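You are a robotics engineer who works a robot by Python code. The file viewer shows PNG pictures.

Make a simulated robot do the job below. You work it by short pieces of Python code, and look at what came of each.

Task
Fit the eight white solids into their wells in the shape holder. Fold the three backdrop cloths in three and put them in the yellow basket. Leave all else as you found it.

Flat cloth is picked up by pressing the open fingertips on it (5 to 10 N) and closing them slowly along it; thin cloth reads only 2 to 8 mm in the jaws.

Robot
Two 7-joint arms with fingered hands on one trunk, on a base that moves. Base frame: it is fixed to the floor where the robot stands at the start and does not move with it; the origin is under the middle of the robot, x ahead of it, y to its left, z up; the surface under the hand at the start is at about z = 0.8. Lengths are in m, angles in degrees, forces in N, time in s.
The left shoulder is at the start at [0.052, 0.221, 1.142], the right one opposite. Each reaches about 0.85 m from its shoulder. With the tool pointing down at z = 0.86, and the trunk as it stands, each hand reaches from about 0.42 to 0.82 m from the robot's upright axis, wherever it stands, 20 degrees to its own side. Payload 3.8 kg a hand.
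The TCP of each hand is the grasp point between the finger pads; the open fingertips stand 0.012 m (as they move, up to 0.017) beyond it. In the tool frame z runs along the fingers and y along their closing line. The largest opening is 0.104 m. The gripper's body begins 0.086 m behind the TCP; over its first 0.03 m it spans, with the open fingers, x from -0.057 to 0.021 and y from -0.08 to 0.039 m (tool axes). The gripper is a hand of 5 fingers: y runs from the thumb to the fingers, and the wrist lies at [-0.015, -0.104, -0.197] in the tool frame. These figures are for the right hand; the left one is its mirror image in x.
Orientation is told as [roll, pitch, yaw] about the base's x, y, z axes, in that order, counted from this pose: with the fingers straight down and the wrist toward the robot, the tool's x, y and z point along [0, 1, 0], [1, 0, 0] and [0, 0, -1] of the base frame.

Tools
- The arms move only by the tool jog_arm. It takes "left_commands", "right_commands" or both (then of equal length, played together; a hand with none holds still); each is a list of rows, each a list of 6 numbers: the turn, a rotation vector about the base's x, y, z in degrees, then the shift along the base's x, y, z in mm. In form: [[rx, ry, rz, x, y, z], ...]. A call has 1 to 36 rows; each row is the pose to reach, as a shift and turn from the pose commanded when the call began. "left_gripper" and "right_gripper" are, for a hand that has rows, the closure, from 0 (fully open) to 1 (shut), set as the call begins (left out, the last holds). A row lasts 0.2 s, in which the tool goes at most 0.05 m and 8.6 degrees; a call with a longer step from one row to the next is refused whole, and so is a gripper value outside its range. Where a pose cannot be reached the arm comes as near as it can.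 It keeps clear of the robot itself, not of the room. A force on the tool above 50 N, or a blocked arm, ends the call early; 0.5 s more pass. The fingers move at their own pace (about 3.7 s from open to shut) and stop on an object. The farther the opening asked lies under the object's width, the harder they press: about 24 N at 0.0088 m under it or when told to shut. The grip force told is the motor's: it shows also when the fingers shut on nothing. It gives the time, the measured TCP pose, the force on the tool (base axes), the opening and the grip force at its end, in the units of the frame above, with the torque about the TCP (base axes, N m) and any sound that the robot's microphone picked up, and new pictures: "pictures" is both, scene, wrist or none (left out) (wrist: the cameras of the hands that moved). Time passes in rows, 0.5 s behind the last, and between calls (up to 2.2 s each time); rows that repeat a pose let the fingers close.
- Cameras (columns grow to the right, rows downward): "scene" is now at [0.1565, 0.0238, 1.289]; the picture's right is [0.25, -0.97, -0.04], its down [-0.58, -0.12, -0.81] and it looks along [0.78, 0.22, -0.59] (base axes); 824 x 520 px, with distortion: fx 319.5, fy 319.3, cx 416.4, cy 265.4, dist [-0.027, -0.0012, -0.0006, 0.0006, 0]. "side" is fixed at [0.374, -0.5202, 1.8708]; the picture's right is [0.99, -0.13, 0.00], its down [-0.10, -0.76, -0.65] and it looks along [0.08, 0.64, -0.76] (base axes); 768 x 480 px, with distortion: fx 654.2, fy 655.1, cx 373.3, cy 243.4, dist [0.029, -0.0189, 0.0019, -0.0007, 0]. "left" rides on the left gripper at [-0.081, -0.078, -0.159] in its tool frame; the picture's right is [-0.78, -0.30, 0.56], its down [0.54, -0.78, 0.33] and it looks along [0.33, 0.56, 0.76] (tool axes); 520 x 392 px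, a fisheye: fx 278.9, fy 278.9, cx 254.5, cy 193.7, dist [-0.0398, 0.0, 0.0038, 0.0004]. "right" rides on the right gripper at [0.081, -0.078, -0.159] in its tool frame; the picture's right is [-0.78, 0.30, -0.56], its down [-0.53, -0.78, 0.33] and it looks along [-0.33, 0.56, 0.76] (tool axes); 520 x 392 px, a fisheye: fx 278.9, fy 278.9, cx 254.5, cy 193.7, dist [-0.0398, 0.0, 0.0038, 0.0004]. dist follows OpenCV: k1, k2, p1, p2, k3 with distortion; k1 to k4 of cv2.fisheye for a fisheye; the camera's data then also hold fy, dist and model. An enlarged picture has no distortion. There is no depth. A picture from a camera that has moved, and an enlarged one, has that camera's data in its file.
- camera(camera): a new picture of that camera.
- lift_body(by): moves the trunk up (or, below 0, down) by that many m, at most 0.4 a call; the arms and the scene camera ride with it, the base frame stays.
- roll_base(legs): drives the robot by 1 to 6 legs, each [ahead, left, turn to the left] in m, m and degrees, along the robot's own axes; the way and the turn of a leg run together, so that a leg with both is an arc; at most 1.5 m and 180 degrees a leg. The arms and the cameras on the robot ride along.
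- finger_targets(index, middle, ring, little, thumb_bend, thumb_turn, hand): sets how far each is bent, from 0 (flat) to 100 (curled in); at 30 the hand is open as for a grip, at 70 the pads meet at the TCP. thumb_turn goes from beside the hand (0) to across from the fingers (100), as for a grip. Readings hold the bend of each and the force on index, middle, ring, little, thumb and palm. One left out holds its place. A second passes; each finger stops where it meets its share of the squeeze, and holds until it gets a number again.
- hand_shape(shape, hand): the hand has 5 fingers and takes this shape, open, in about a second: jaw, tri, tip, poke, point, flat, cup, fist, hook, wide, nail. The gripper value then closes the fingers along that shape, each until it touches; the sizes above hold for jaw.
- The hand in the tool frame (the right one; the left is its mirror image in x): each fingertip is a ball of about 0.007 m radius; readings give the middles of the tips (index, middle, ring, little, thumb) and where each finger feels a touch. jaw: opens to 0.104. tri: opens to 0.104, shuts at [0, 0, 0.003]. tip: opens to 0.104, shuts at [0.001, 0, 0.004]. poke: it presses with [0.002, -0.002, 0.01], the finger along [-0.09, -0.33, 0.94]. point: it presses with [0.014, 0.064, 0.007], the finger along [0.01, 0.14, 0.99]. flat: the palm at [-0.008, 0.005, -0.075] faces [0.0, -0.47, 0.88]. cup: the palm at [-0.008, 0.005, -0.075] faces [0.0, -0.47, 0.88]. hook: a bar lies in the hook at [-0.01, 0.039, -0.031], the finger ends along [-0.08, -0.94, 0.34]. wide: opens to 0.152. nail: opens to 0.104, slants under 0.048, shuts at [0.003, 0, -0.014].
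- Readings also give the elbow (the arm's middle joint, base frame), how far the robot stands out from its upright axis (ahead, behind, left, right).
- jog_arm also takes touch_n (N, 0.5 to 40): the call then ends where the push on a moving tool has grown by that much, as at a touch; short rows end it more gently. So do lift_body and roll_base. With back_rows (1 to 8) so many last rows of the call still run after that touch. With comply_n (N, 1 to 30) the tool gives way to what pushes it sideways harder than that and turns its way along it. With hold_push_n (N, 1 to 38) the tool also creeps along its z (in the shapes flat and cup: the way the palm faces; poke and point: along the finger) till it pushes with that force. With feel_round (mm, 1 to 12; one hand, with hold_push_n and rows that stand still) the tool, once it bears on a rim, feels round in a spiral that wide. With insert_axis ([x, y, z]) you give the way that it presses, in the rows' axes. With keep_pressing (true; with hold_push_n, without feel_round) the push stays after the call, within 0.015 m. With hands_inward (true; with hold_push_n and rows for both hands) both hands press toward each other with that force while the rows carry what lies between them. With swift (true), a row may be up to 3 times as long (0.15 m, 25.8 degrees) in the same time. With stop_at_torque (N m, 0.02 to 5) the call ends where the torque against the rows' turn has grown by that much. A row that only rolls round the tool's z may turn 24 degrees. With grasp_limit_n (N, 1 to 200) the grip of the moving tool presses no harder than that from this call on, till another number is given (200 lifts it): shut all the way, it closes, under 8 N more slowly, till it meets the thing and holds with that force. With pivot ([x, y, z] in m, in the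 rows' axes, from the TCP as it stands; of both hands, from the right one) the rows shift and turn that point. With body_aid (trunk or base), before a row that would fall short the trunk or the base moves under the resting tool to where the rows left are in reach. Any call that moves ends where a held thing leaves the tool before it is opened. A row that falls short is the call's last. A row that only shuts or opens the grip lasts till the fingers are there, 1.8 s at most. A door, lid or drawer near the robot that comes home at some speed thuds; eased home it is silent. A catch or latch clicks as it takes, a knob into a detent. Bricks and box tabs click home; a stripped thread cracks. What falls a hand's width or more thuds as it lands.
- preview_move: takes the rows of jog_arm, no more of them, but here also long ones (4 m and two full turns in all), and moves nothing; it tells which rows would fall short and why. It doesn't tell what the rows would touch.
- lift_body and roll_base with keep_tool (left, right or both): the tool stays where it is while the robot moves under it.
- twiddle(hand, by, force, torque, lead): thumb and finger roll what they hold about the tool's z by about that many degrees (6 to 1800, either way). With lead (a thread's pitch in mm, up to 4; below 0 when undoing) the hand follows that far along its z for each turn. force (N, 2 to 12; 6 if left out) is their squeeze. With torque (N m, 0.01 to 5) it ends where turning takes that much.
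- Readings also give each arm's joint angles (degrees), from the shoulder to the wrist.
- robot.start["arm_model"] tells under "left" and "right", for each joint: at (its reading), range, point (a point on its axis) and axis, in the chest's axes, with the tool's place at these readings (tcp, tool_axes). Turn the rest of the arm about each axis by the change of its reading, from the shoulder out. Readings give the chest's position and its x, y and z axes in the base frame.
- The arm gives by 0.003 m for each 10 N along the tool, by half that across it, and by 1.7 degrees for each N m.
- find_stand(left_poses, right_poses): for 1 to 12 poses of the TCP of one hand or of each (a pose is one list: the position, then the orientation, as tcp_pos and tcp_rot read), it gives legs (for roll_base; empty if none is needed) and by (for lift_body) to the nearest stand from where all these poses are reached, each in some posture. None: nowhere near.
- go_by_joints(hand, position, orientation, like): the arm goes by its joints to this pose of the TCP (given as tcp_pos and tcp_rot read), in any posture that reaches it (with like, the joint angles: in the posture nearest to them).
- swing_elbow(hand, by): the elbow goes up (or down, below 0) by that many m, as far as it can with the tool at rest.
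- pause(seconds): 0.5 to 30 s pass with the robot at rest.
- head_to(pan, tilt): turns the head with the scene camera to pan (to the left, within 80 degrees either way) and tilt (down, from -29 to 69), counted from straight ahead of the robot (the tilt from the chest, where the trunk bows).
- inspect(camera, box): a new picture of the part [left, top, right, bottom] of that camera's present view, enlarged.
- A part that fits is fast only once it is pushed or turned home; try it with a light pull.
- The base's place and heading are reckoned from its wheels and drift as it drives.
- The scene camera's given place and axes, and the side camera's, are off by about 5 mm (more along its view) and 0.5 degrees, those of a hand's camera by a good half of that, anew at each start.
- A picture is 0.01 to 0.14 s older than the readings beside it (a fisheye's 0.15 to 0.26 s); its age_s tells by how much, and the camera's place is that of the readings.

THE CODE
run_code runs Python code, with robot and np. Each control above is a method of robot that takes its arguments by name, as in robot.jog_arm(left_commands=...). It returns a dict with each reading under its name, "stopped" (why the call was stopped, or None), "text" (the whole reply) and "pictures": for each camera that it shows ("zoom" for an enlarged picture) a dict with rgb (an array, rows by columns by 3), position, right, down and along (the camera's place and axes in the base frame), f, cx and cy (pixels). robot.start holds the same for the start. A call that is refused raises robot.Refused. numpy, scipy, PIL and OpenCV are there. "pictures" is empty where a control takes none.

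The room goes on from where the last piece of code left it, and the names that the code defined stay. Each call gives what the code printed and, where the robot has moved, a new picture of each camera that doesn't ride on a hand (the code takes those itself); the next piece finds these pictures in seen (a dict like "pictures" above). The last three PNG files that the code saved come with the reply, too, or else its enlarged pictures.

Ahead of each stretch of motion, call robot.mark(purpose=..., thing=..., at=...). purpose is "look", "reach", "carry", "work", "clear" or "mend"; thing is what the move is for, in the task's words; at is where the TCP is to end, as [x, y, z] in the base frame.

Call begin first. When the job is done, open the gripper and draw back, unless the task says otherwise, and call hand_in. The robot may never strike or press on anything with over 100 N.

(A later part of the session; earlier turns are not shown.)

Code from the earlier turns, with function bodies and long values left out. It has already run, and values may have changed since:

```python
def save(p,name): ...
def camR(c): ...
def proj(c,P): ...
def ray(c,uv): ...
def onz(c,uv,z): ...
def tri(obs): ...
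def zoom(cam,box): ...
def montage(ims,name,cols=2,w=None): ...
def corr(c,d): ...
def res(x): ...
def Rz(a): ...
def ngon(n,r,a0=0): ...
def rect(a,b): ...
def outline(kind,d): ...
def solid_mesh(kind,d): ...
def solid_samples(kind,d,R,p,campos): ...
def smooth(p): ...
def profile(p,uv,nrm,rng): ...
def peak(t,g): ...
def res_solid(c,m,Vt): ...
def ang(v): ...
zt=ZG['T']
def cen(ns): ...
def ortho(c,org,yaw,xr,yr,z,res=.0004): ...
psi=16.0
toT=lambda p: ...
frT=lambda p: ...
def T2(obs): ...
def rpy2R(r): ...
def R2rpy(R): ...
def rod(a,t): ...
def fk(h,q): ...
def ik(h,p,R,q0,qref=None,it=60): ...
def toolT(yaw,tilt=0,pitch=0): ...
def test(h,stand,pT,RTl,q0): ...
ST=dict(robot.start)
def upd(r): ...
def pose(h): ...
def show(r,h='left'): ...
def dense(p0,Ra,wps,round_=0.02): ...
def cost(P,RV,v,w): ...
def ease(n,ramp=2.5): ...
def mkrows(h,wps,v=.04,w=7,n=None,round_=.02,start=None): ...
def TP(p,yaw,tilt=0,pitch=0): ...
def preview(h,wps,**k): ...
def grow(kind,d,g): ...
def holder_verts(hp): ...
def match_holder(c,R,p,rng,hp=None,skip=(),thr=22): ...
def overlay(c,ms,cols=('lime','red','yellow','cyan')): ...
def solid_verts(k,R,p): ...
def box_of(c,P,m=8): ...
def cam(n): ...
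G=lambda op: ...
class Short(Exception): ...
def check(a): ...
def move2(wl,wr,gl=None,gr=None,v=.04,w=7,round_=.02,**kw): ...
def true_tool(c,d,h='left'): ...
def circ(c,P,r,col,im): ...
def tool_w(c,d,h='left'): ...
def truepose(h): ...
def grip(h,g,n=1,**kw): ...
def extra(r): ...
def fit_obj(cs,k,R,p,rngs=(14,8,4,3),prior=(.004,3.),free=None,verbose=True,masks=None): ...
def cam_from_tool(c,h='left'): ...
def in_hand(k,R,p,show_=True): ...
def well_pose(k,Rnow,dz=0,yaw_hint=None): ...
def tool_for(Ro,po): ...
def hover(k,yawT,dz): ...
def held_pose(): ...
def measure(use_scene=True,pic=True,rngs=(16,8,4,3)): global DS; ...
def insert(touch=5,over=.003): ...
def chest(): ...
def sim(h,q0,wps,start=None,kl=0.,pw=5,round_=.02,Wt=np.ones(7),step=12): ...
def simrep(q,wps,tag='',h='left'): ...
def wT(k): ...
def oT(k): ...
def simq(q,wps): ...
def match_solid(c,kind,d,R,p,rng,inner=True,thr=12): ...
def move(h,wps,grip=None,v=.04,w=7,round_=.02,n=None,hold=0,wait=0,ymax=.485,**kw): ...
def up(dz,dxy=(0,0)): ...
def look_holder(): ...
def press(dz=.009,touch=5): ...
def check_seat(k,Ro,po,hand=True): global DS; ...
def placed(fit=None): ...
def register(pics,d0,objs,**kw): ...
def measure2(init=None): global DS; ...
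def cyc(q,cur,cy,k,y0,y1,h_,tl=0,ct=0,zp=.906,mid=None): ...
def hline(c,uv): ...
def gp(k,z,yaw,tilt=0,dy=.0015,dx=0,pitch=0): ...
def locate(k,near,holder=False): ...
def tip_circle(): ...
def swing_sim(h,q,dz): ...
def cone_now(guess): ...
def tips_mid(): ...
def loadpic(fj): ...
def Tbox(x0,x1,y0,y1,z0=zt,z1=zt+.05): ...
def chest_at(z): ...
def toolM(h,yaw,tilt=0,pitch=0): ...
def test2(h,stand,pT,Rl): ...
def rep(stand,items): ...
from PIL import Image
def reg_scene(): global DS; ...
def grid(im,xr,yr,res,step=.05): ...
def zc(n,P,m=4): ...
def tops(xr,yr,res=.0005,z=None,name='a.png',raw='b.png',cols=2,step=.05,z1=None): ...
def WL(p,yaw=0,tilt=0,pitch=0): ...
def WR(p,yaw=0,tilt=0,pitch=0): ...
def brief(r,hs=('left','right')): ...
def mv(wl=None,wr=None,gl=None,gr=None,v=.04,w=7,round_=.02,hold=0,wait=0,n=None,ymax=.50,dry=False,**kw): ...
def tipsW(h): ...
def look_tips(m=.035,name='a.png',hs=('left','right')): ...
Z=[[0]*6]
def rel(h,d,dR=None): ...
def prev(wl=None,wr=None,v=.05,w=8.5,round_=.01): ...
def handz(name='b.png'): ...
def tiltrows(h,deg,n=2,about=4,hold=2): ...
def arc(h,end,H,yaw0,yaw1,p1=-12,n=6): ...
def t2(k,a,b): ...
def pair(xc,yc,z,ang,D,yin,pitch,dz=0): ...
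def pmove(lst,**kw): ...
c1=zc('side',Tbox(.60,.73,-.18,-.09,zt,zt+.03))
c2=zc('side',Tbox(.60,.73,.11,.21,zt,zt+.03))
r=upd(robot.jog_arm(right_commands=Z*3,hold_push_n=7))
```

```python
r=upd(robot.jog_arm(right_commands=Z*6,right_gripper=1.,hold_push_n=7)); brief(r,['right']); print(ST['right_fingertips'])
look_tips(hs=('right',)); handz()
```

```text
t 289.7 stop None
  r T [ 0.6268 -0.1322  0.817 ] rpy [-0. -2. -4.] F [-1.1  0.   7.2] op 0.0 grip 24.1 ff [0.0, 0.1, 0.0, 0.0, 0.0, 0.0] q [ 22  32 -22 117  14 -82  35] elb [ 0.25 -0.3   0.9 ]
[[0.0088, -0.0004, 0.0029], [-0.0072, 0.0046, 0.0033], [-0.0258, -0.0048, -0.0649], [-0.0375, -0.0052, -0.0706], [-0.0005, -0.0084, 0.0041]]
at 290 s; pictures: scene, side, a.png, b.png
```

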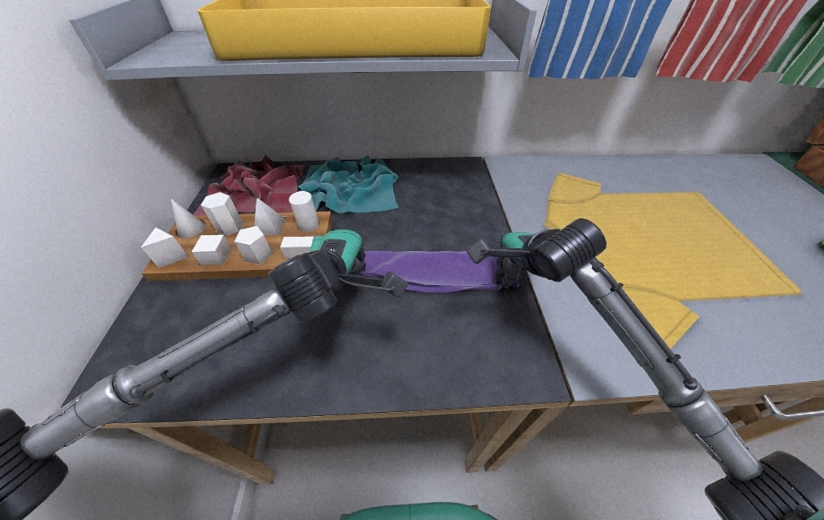

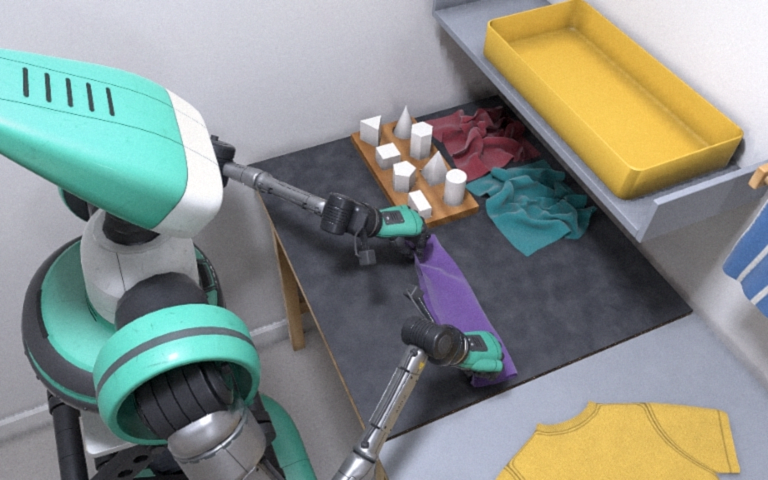

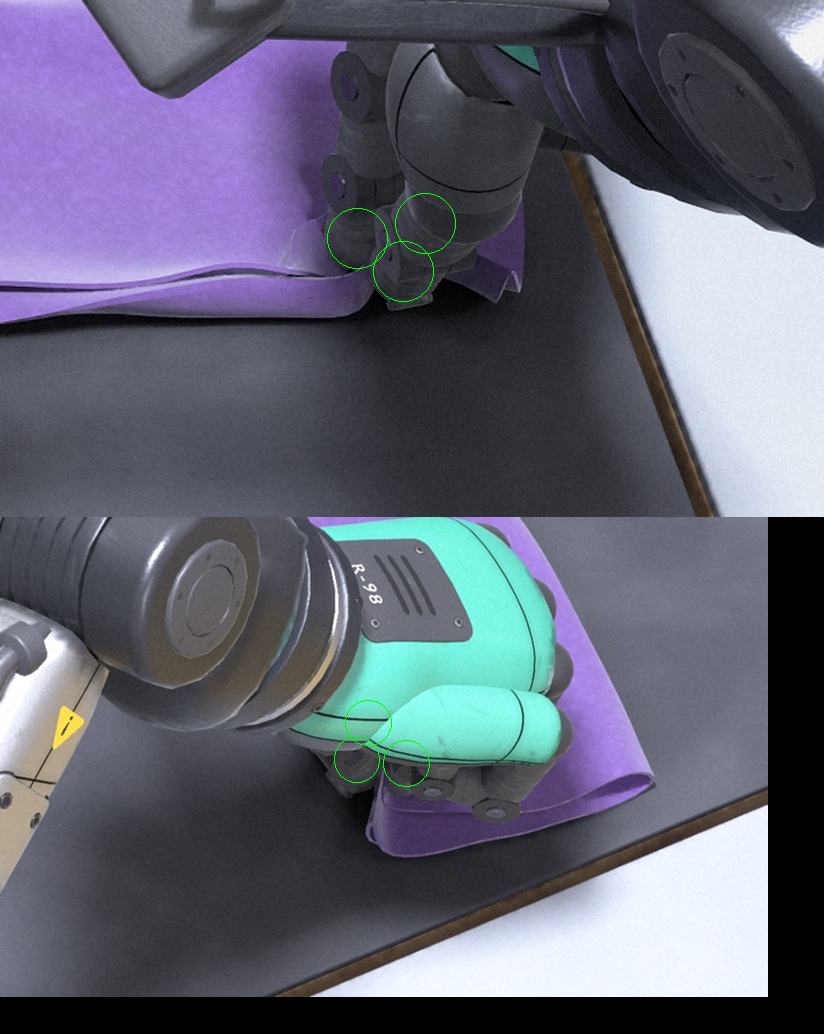

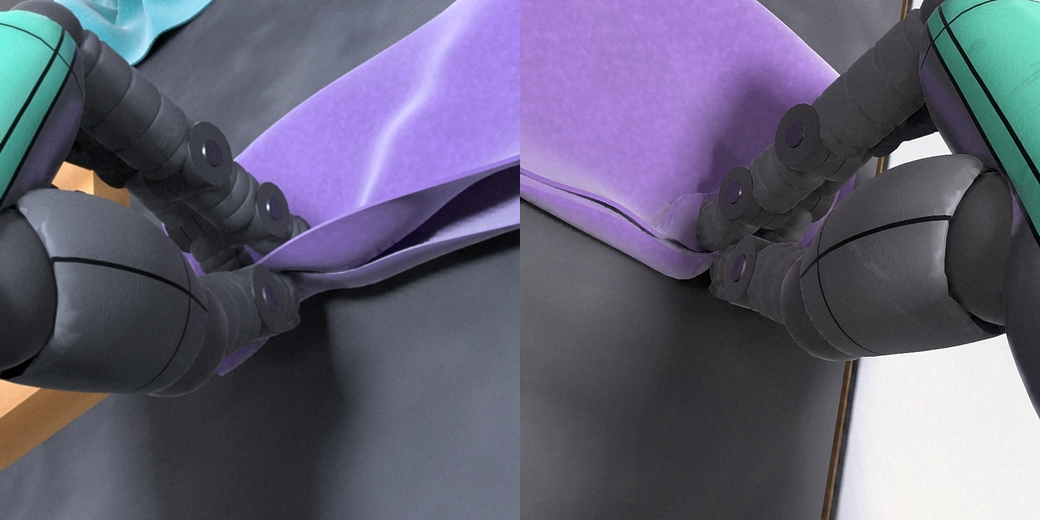

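```python
robot.mark(purpose='carry',thing='folded purple backdrop cloth',at=frT([0.70,0.2,1.3]).tolist())
D=0.272
r=pmove([(0.655,0.005,0.885,-1,D,4,10),(0.69,0.02,0.99,0,D,6,18)],v=.02,w=4,round_=.012)
def hangview(x,z,y0=-.2,y1=.22):
    P=Tbox(x-.06,x+.07,y0,y1,z-.13,z+.01); c1=zc('scene',P); c2=zc('side',P)
    montage([c1['rgb'],c2['rgb']],'a.png'); montage([cam('left')['rgb'],cam('right')['rgb']],'b.png'); return c1,c2
hangview(.69,.99);
```

```text
t 292.7 stop None
  l T [0.6907 0.156  0.9894] rpy [  0. -18.  -6.] F [0.1 0.1 0.4] op 0.0 grip 24.1 ff [0.0, 0.1, 0.1, 0.0, 0.0, 0.0] q [ 62  35 -48 114  24 -81  48] elb [0.37 0.44 1.  ]
  r T [ 0.6893 -0.1164  0.9858] rpy [  0. -17.   6.] F [-0.3 -0.1 -0.2] op 0.0 grip 24.6 ff [0.1, 0.0, 0.0, 0.0, 0.0, 0.0] q [ 41  30 -19 118  23 -84  25] elb [ 0.32 -0.3   0.94]
at 293 s; pictures: scene, side, a.png, b.png
```

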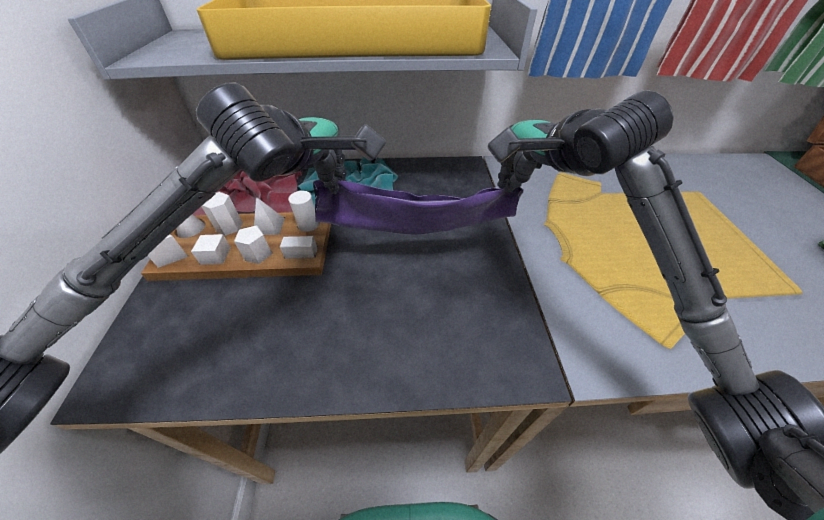

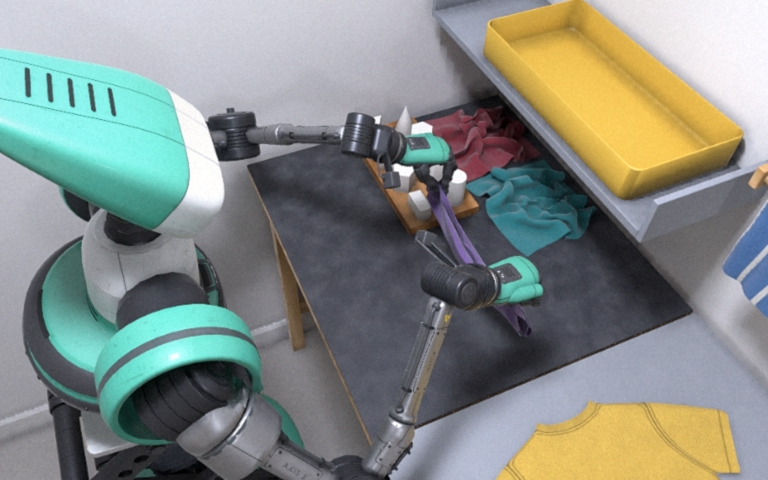

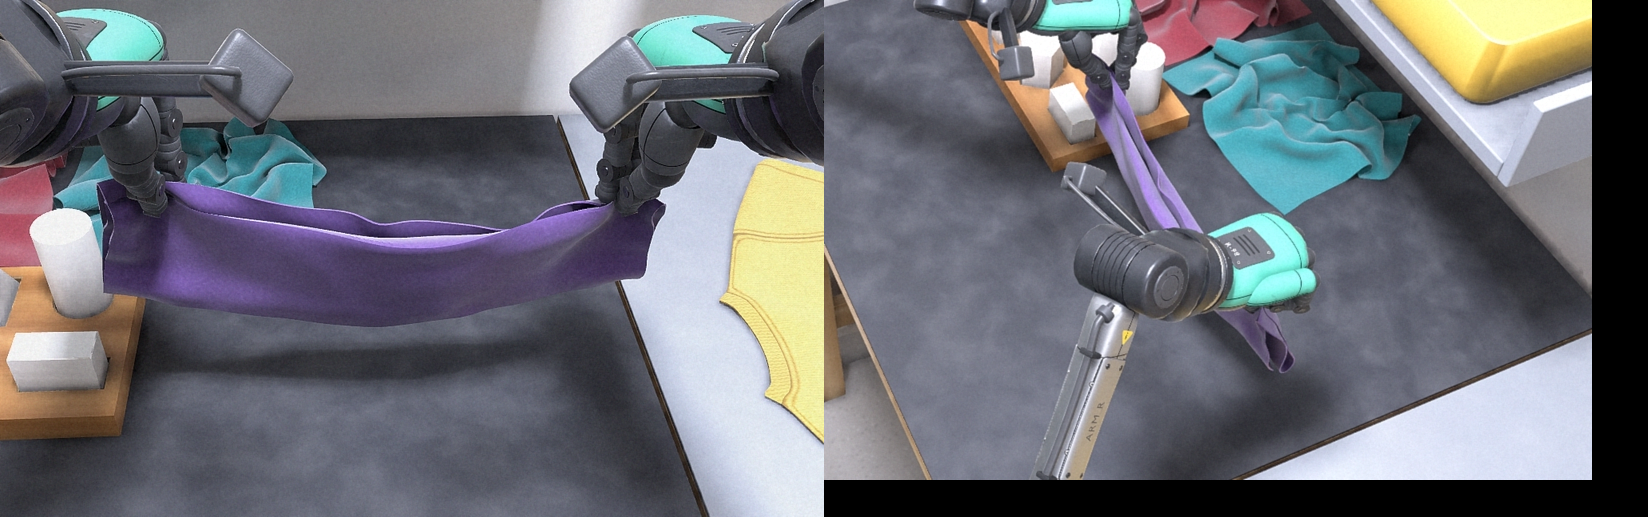

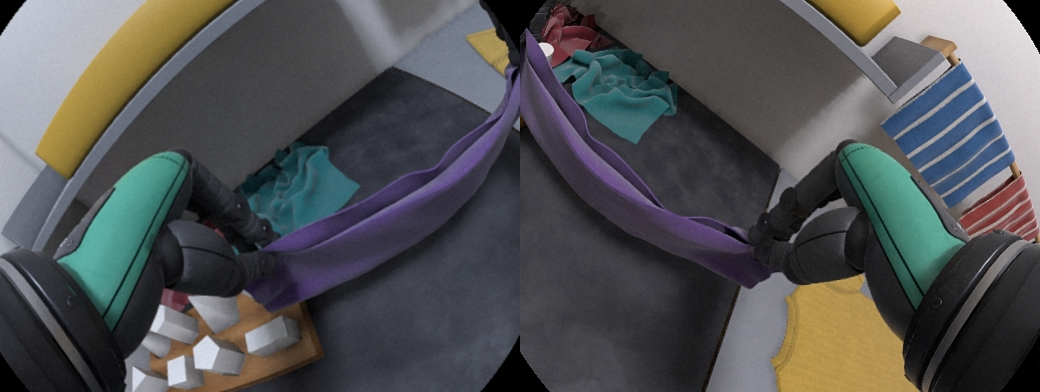

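```python
D=0.277
robot.mark(purpose='carry',thing='folded purple backdrop cloth',at=frT([0.80,0.26,1.31]).tolist())
r=pmove([(0.70,0.05,1.12,0,D,6,26),(0.705,0.088,1.312,0,D,6,38)],v=.035,w=5,round_=.02)
def stand(): return np.r_[toT(ST['robot x, y, heading'][:2]+[0])[:2],ST['robot x, y, heading'][2]-16]
def goto(x,y,h=0,**kw):
    s=stand(); dh=h-s[2]; leg=Rz(-s[2]-dh/2)@np.array([x-s[0],y-s[1],0])
    r=upd(robot.roll_base(legs=[[round(leg[0],4),round(leg[1],4),round(dh,2) if abs(dh)>.5 else 0]],**kw)); brief(r); print('stand',stand()); return r
r=goto(0.205,0.098)
hangview(.80,1.31,-.08,.34);
```

```text
t 295.7 stop None
  l T [0.7055 0.2268 1.3118] rpy [  0. -38.  -6.] F [ 0.4 -0.8  0.7] op 0.0 grip 24.2 ff [0.1, 0.0, 0.1, 0.1, 0.0, 0.0] q [ 92  33 -33 102  38 -87  32] elb [0.41 0.43 1.14]
  r T [ 0.7061 -0.0508  1.3121] rpy [  0. -38.   6.] F [-0.4 -0.3  0.4] op 0.0 grip 23.7 ff [0.0, 0.0, 0.0, 0.0, 0.1, 0.1] q [ 87  15 -23 102  20 -96  24] elb [ 0.45 -0.22  1.11]
t 298.1 stop None
  l T [0.7991 0.2627 1.3118] rpy [  0. -38.  -6.] F [ 0.8 -0.6  0.7] op 0.0 grip 24.0 ff [0.0, 0.1, 0.1, 0.1, 0.0, 0.0] q [ 92  33 -33 102  38 -87  32] elb [0.51 0.47 1.14]
  r T [ 0.7996 -0.0147  1.3124] rpy [  0. -38.   6.] F [-0.7 -0.7  0.3] op 0.0 grip 23.6 ff [0.0, 0.1, 0.0, 0.0, 0.0, 0.0] q [ 87  15 -23 102  20 -96  24] elb [ 0.54 -0.18  1.11]
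stand [0.2002 0.1003 0.5   ]
at 298 s; pictures: scene, side, a.png, b.png
```

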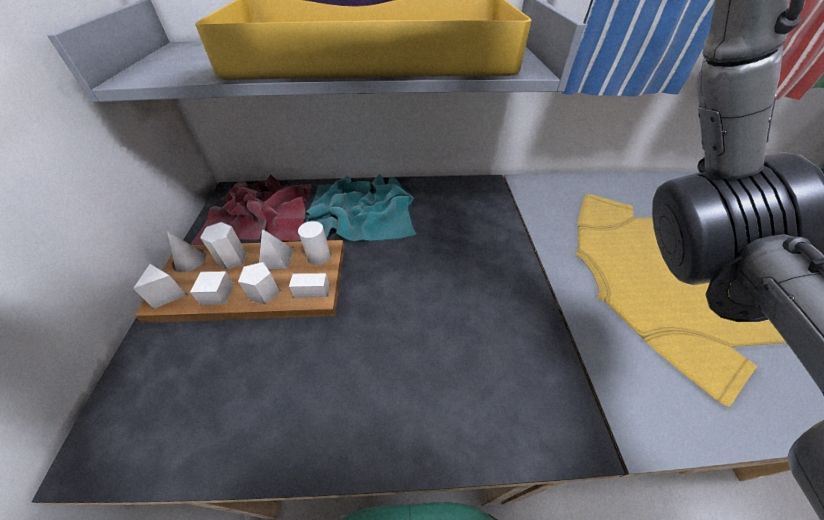

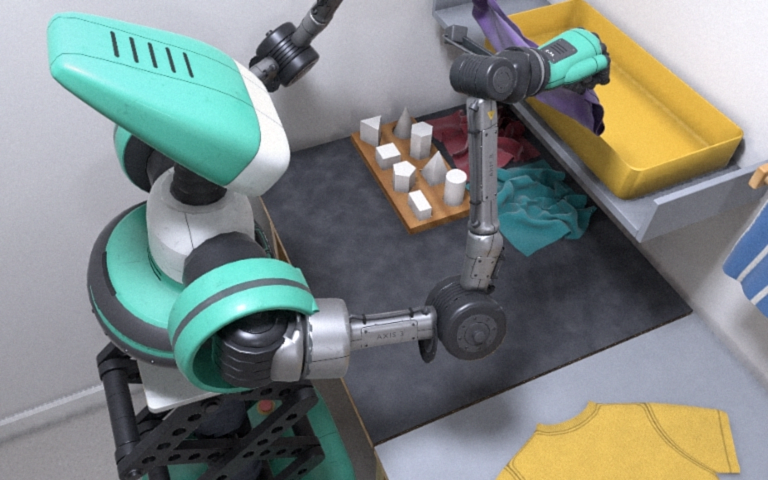

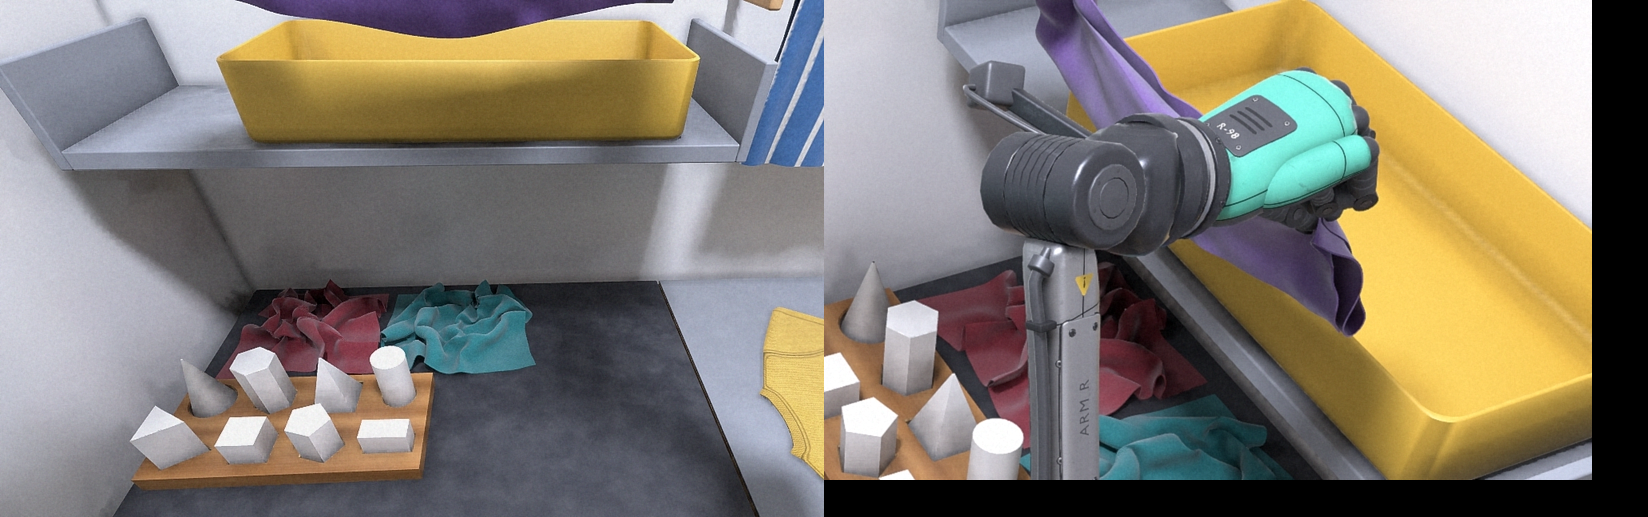

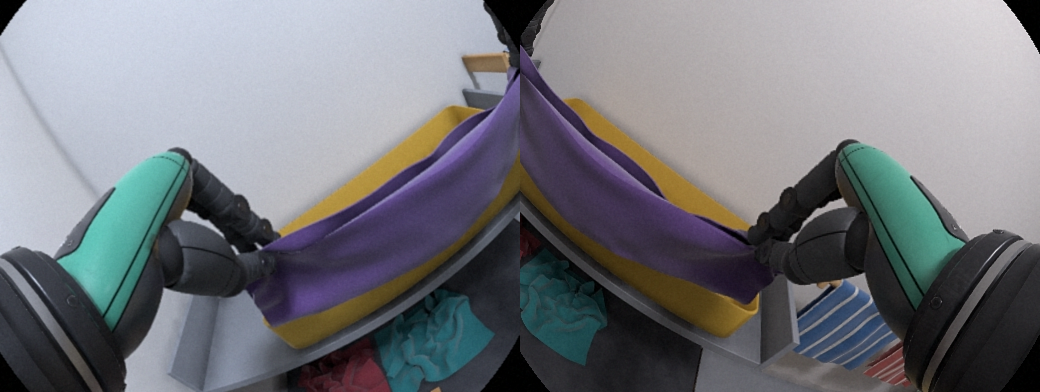

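```python
robot.mark(purpose='carry',thing='folded purple backdrop cloth into the yellow basket',at=frT([0.97,0.263,1.146]).tolist())
for xf,p in ((1.065,52),(1.06,48),(1.05,48)):
    try:
        pmove([(0.93,0.124,1.315,0,D,6,43),(xf,0.124,1.245,0,D,6,p)],v=.025,w=4,dry=True); print(xf,p,'ok')
    except Short as e: print(xf,p,str(e)[:200])
```

```text
rows 14 elbow y max 0.46471923841874563
1.065 52 ok
rows 14 elbow y max 0.4647279138157142
1.06 48 ok
rows 14 elbow y max 0.46472303111779867
1.05 48 ok
at 298 s; pictures: scene, side
```

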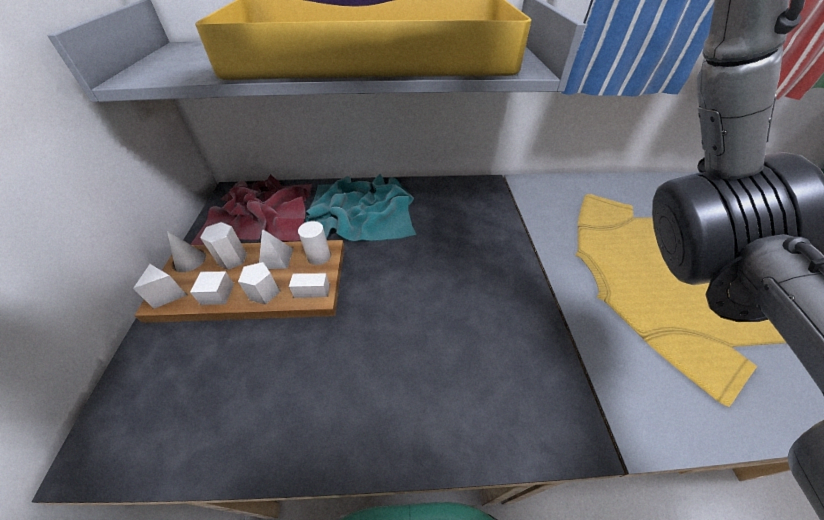

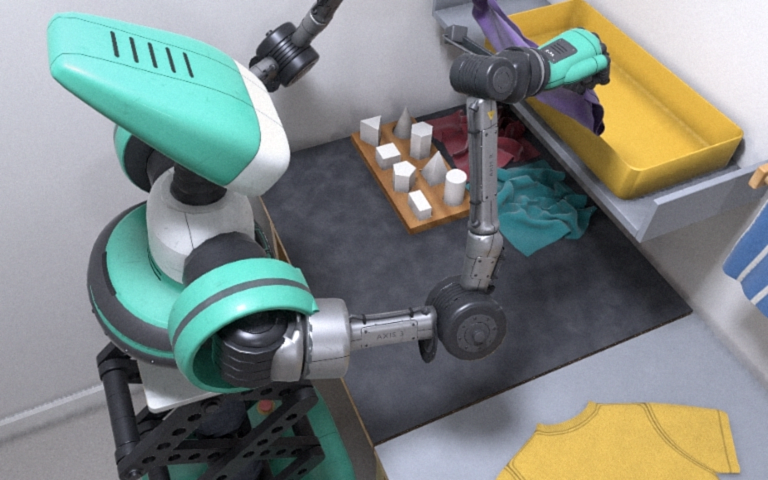

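```python
r=pmove([(0.93,0.124,1.315,0,D,6,43),(1.058,0.124,1.245,0,D,6,50)],v=.025,w=4)
def bview(name='a.png'):
    c=zc('side',Tbox(.87,1.10,-.10,.36,1.11,1.2),0); montage([c['rgb'],cam('left')['rgb'],cam('right')['rgb']],name,3); return c
bview();
```

```text
t 301.5 stop None
  l T [1.0583 0.2629 1.2449] rpy [  0. -50.  -6.] F [ 0.8 -0.9  0.9] op 0.0 grip 24.3 ff [0.0, 0.0, 0.1, 0.0, 0.0, 0.1] q [ 99   9 -39  33  30 -29  12] elb [0.54 0.35 1.17]
  r T [ 1.0586 -0.014   1.2445] rpy [ -0. -50.   6.] F [-0.6  0.1  0.2] op 0.0 grip 23.7 ff [0.0, 0.0, 0.0, 0.1, 0.0, 0.0] q [ 98   4 -34  35  18 -32  19] elb [ 0.55 -0.13  1.16]
at 302 s; pictures: scene, side
```

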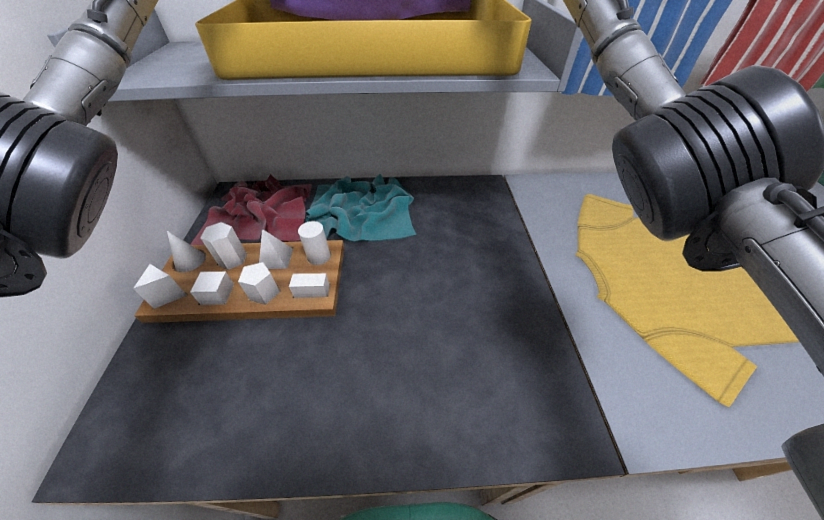

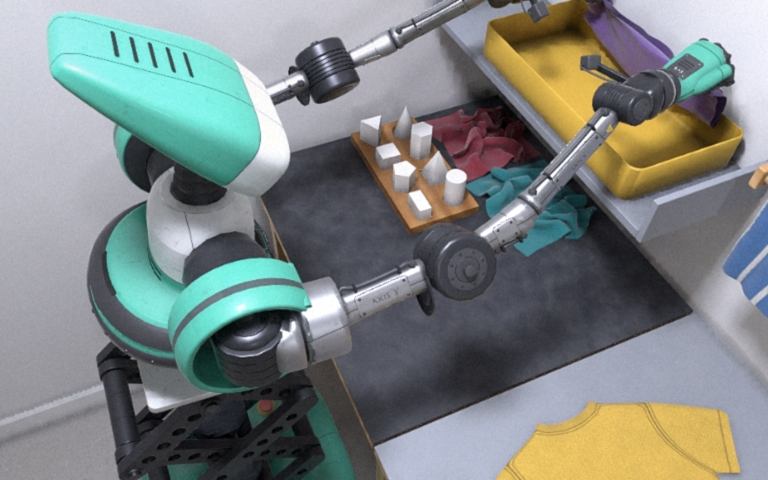

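```python
def bview(name='c.png'):
    c=zc('side',Tbox(.87,1.10,-.10,.36,1.11,1.2),0); montage([c['rgb'],cam('left')['rgb'],cam('right')['rgb']],name,3); return c
bview('bv.png');
```

```text
at 302 s; pictures: none, as the robot has not moved
```

```python
def bview():
    c=zc('side',Tbox(.87,1.10,-.10,.36,1.11,1.2),0); save(c,'a.png'); montage([cam('left')['rgb'],cam('right')['rgb']],'b.png'); return c
bview();
```

```text
at 302 s; pictures: a.png, b.png
```

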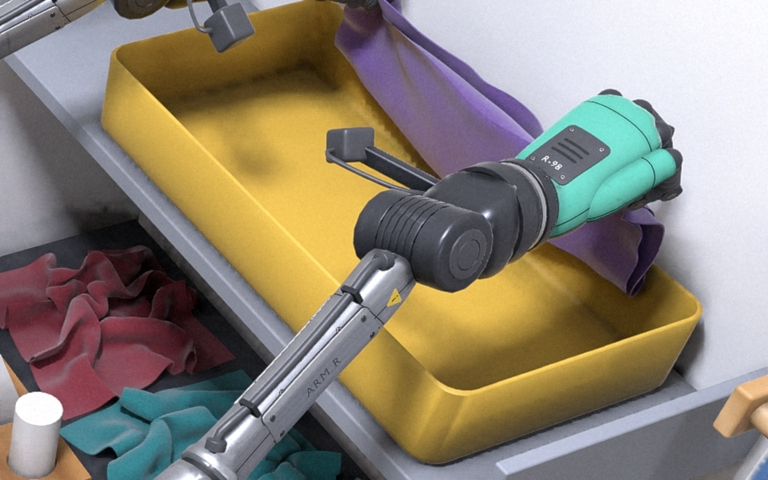

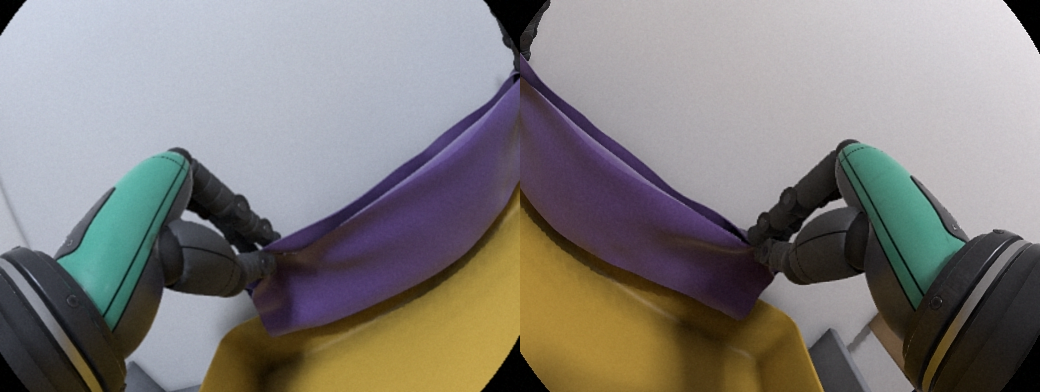

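```python
r=pmove([(1.052,0.124,1.215,0,D,6,46),(1.032,0.124,1.188,0,D,6,38),(0.995,0.124,1.162,0,D,6,24),(0.968,0.124,1.147,0,D,6,14)],v=.014,w=4,round_=.006)
bview();
```

```text
t 304.7 stop None
  l T [0.9679 0.2626 1.1469] rpy [ -0. -14.  -6.] F [ 0.  -0.2  0.1] op 0.0 grip 24.0 ff [0.0, 0.0, 0.1, 0.1, 0.0, 0.0] q [ 98  13 -41  45  40 -71  12] elb [0.54 0.37 1.16]
  r T [ 0.9681 -0.015   1.1465] rpy [  0. -14.   6.] F [-0.2  0.1  0.2] op 0.0 grip 24.4 ff [0.0, 0.0, 0.0, 0.0, 0.1, 0.0] q [ 96   6 -33  45  28 -74  14] elb [ 0.55 -0.14  1.15]
at 305 s; pictures: scene, side, a.png, b.png
```

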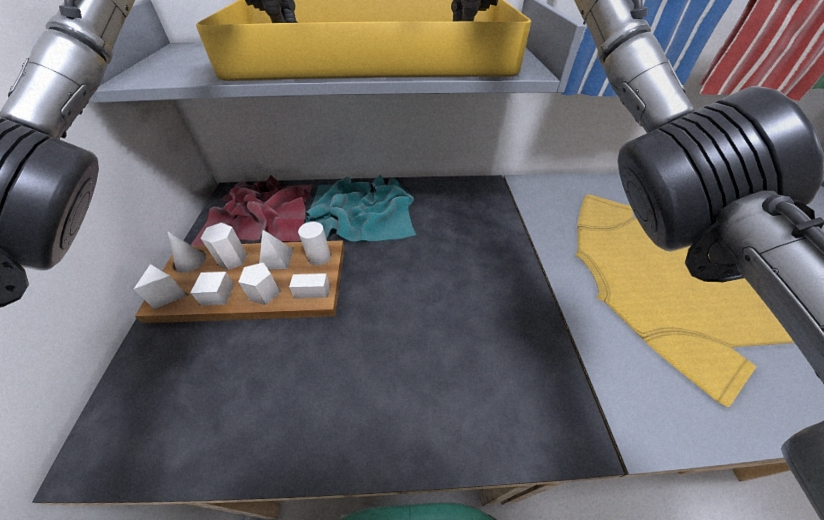

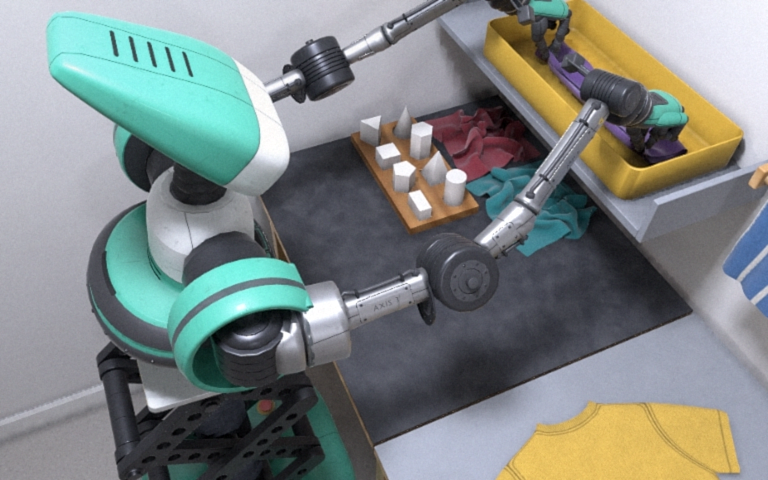

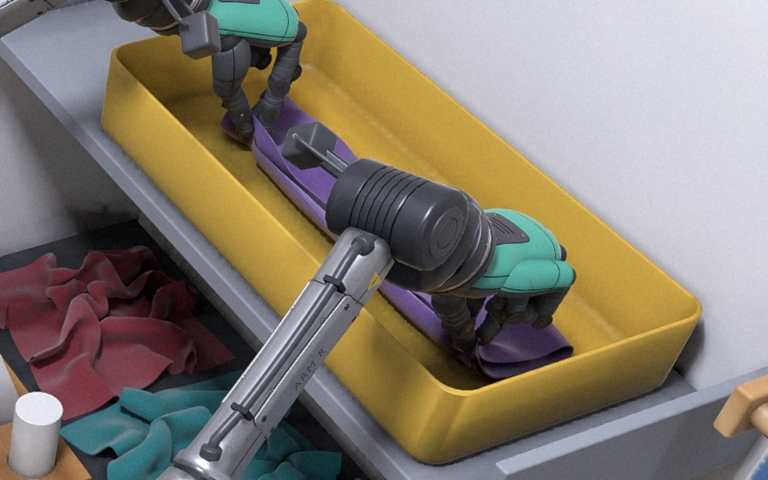

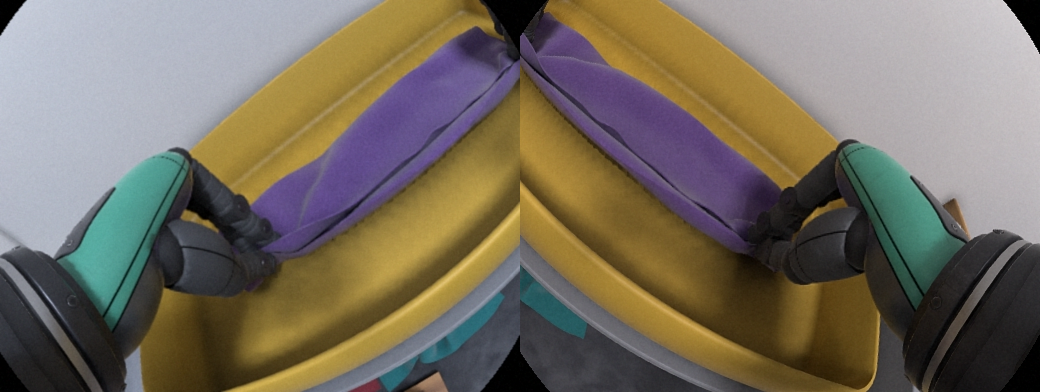

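```python
reg_scene()
cs=tops((0.80,1.10),(0.03,0.35),.0004)
```

```text
reg [ 0.5 -3.4  6.9] [ 0.26 -0.36  0.67] n 527 med 0.30 inl 0.91
at 305 s; pictures: a.png, b.png
```

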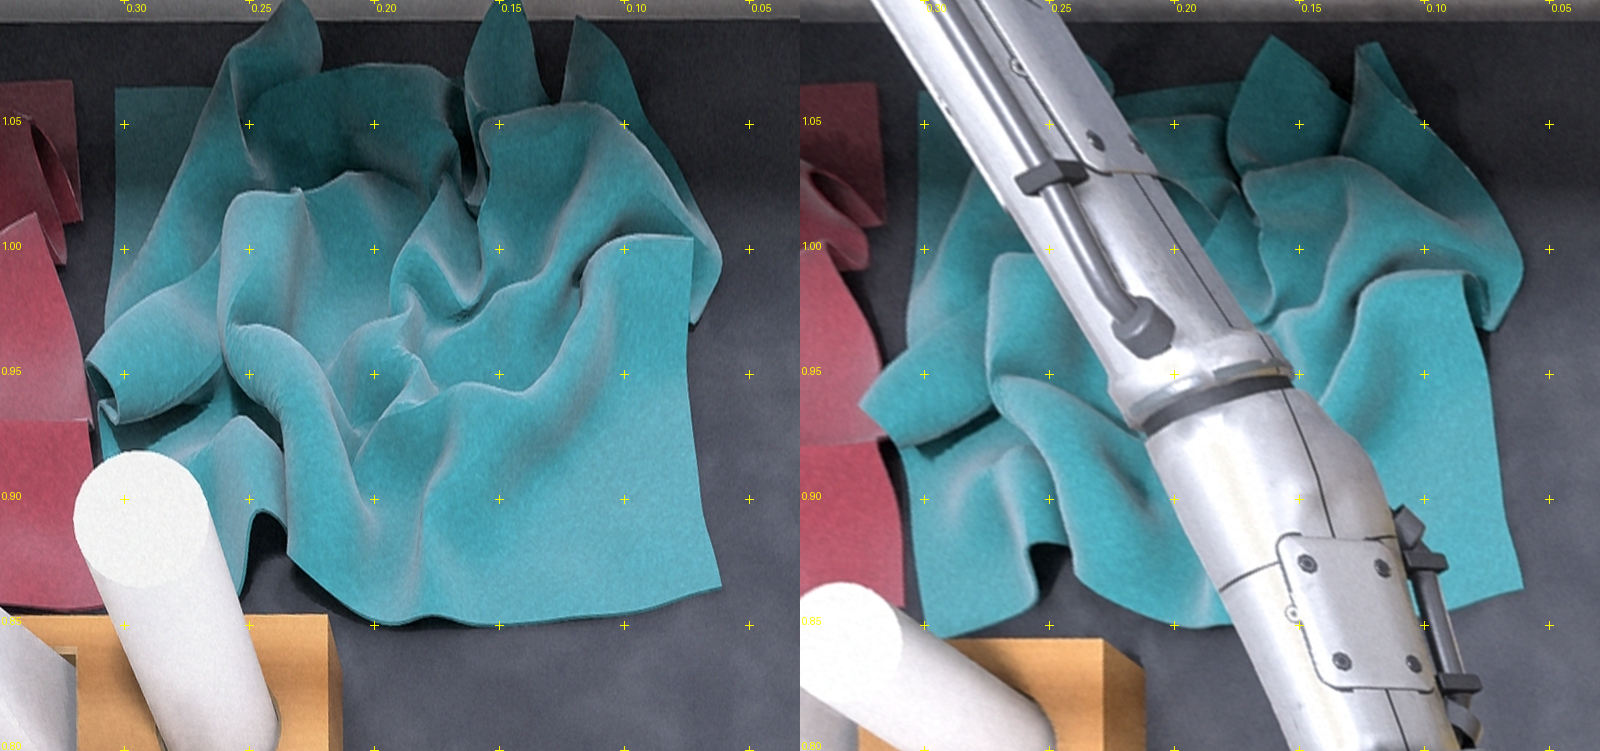

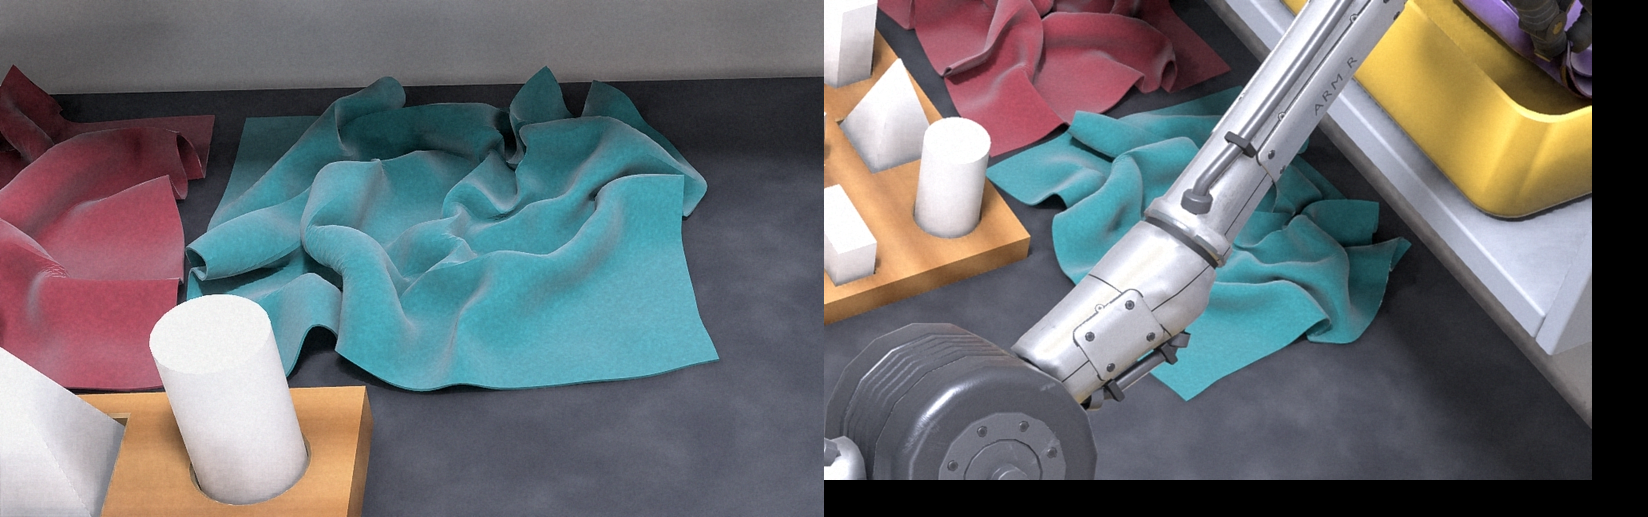

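```python
robot.mark(purpose='clear',thing='folded purple backdrop cloth',at=frT([0.86,0.26,1.25]).tolist())
r=mv([rel('left',[-.003,0,-.005])],[rel('right',[-.003,0,-.005])],gl=G(.032),gr=G(.032),n=2,hold=4)
r=pmove([(0.965,0.124,1.225,0,D,6,16),(0.87,0.124,1.255,0,D,6,22)],v=.025,w=5,round_=.012)
bview();
```

```text
t 306.3 stop None
  l T [0.965  0.2627 1.1419] rpy [ -0. -14.  -6.] F [ 0.1 -0.   0.5] op 0.0336 grip 0.0 ff [0.1, 0.0, 0.0, 0.1, 0.1, 0.1] q [ 96  14 -41  48  39 -72  13] elb [0.54 0.37 1.15]
  r T [ 0.965  -0.0145  1.1423] rpy [  0. -14.   6.] F [-0.5 -0.2  0.5] op 0.0334 grip 0.0 ff [0.0, 0.0, 0.1, 0.1, 0.0, 0.0] q [ 94   7 -33  48  28 -75  15] elb [ 0.55 -0.14  1.14]
t 308.8 stop None
  l T [0.87   0.2623 1.254 ] rpy [  0. -22.  -6.] F [ 0.4 -0.6  0.5] op 0.0336 grip 0.0 ff [0.0, 0.0, 0.1, 0.0, 0.0, 0.1] q [ 97  24 -37  78  40 -88  23] elb [0.53 0.42 1.15]
  r T [ 0.8698 -0.0145  1.2549] rpy [ -0. -22.   6.] F [-0.2 -0.3  0.5] op 0.0334 grip 0.0 ff [0.0, 0.0, 0.1, 0.0, 0.0, 0.1] q [ 94  15 -32  78  30 -92  24] elb [ 0.54 -0.18  1.14]
at 309 s; pictures: scene, side, a.png, b.png
```

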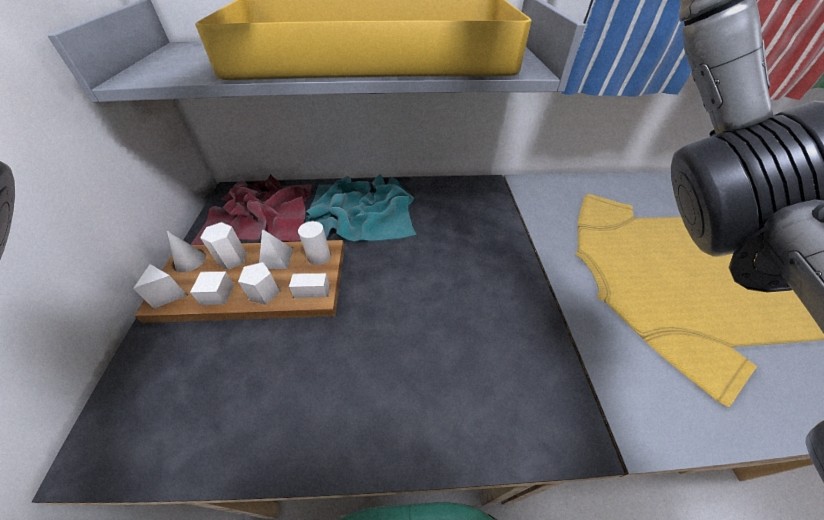

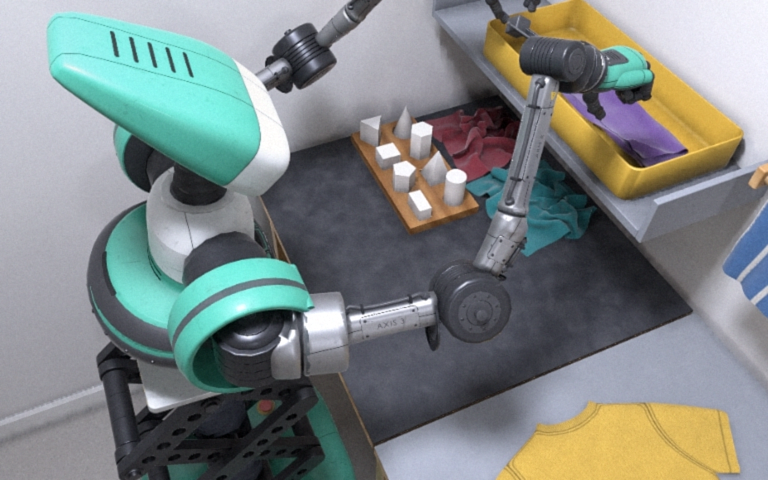

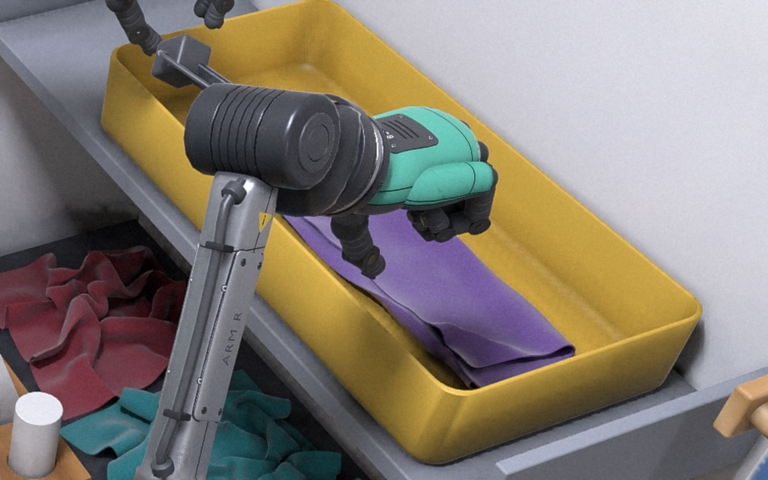

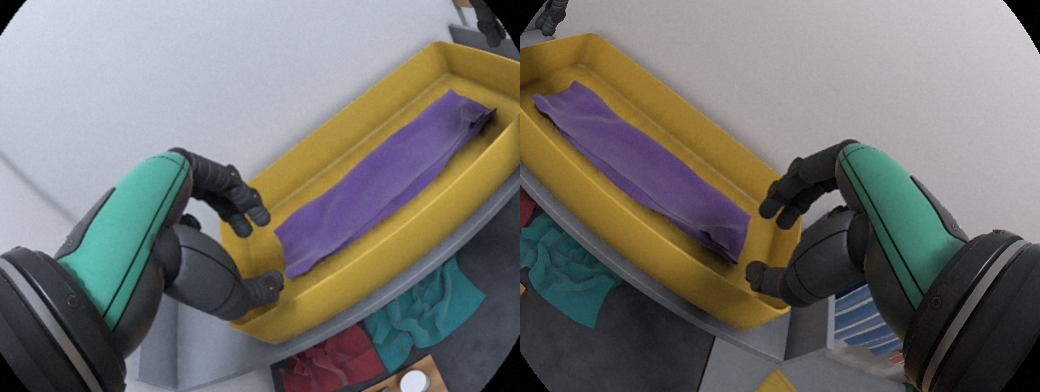

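```python
def hz(h,P,m=3):
    c=cam(h); d=cam_from_tool(c) if h=='left' else np.zeros(6); return corr(zoom(h,box_of(corr(c,d),P,m)),d)
def btop(z=1.124,xr=(.88,1.10),yr=(-.10,.36),res=.0005):
    P=Tbox(*xr,*yr,z,z+.01); cs=[hz('left',P),hz('right',P)]
    montage([grid(ortho(c,[0,0],psi,xr,yr,z,res),xr,yr,res) for c in cs],'a.png',1); montage([c['rgb'] for c in cs],'b.png'); return cs
btop();
```

```text
at 309 s; pictures: a.png, b.png
```

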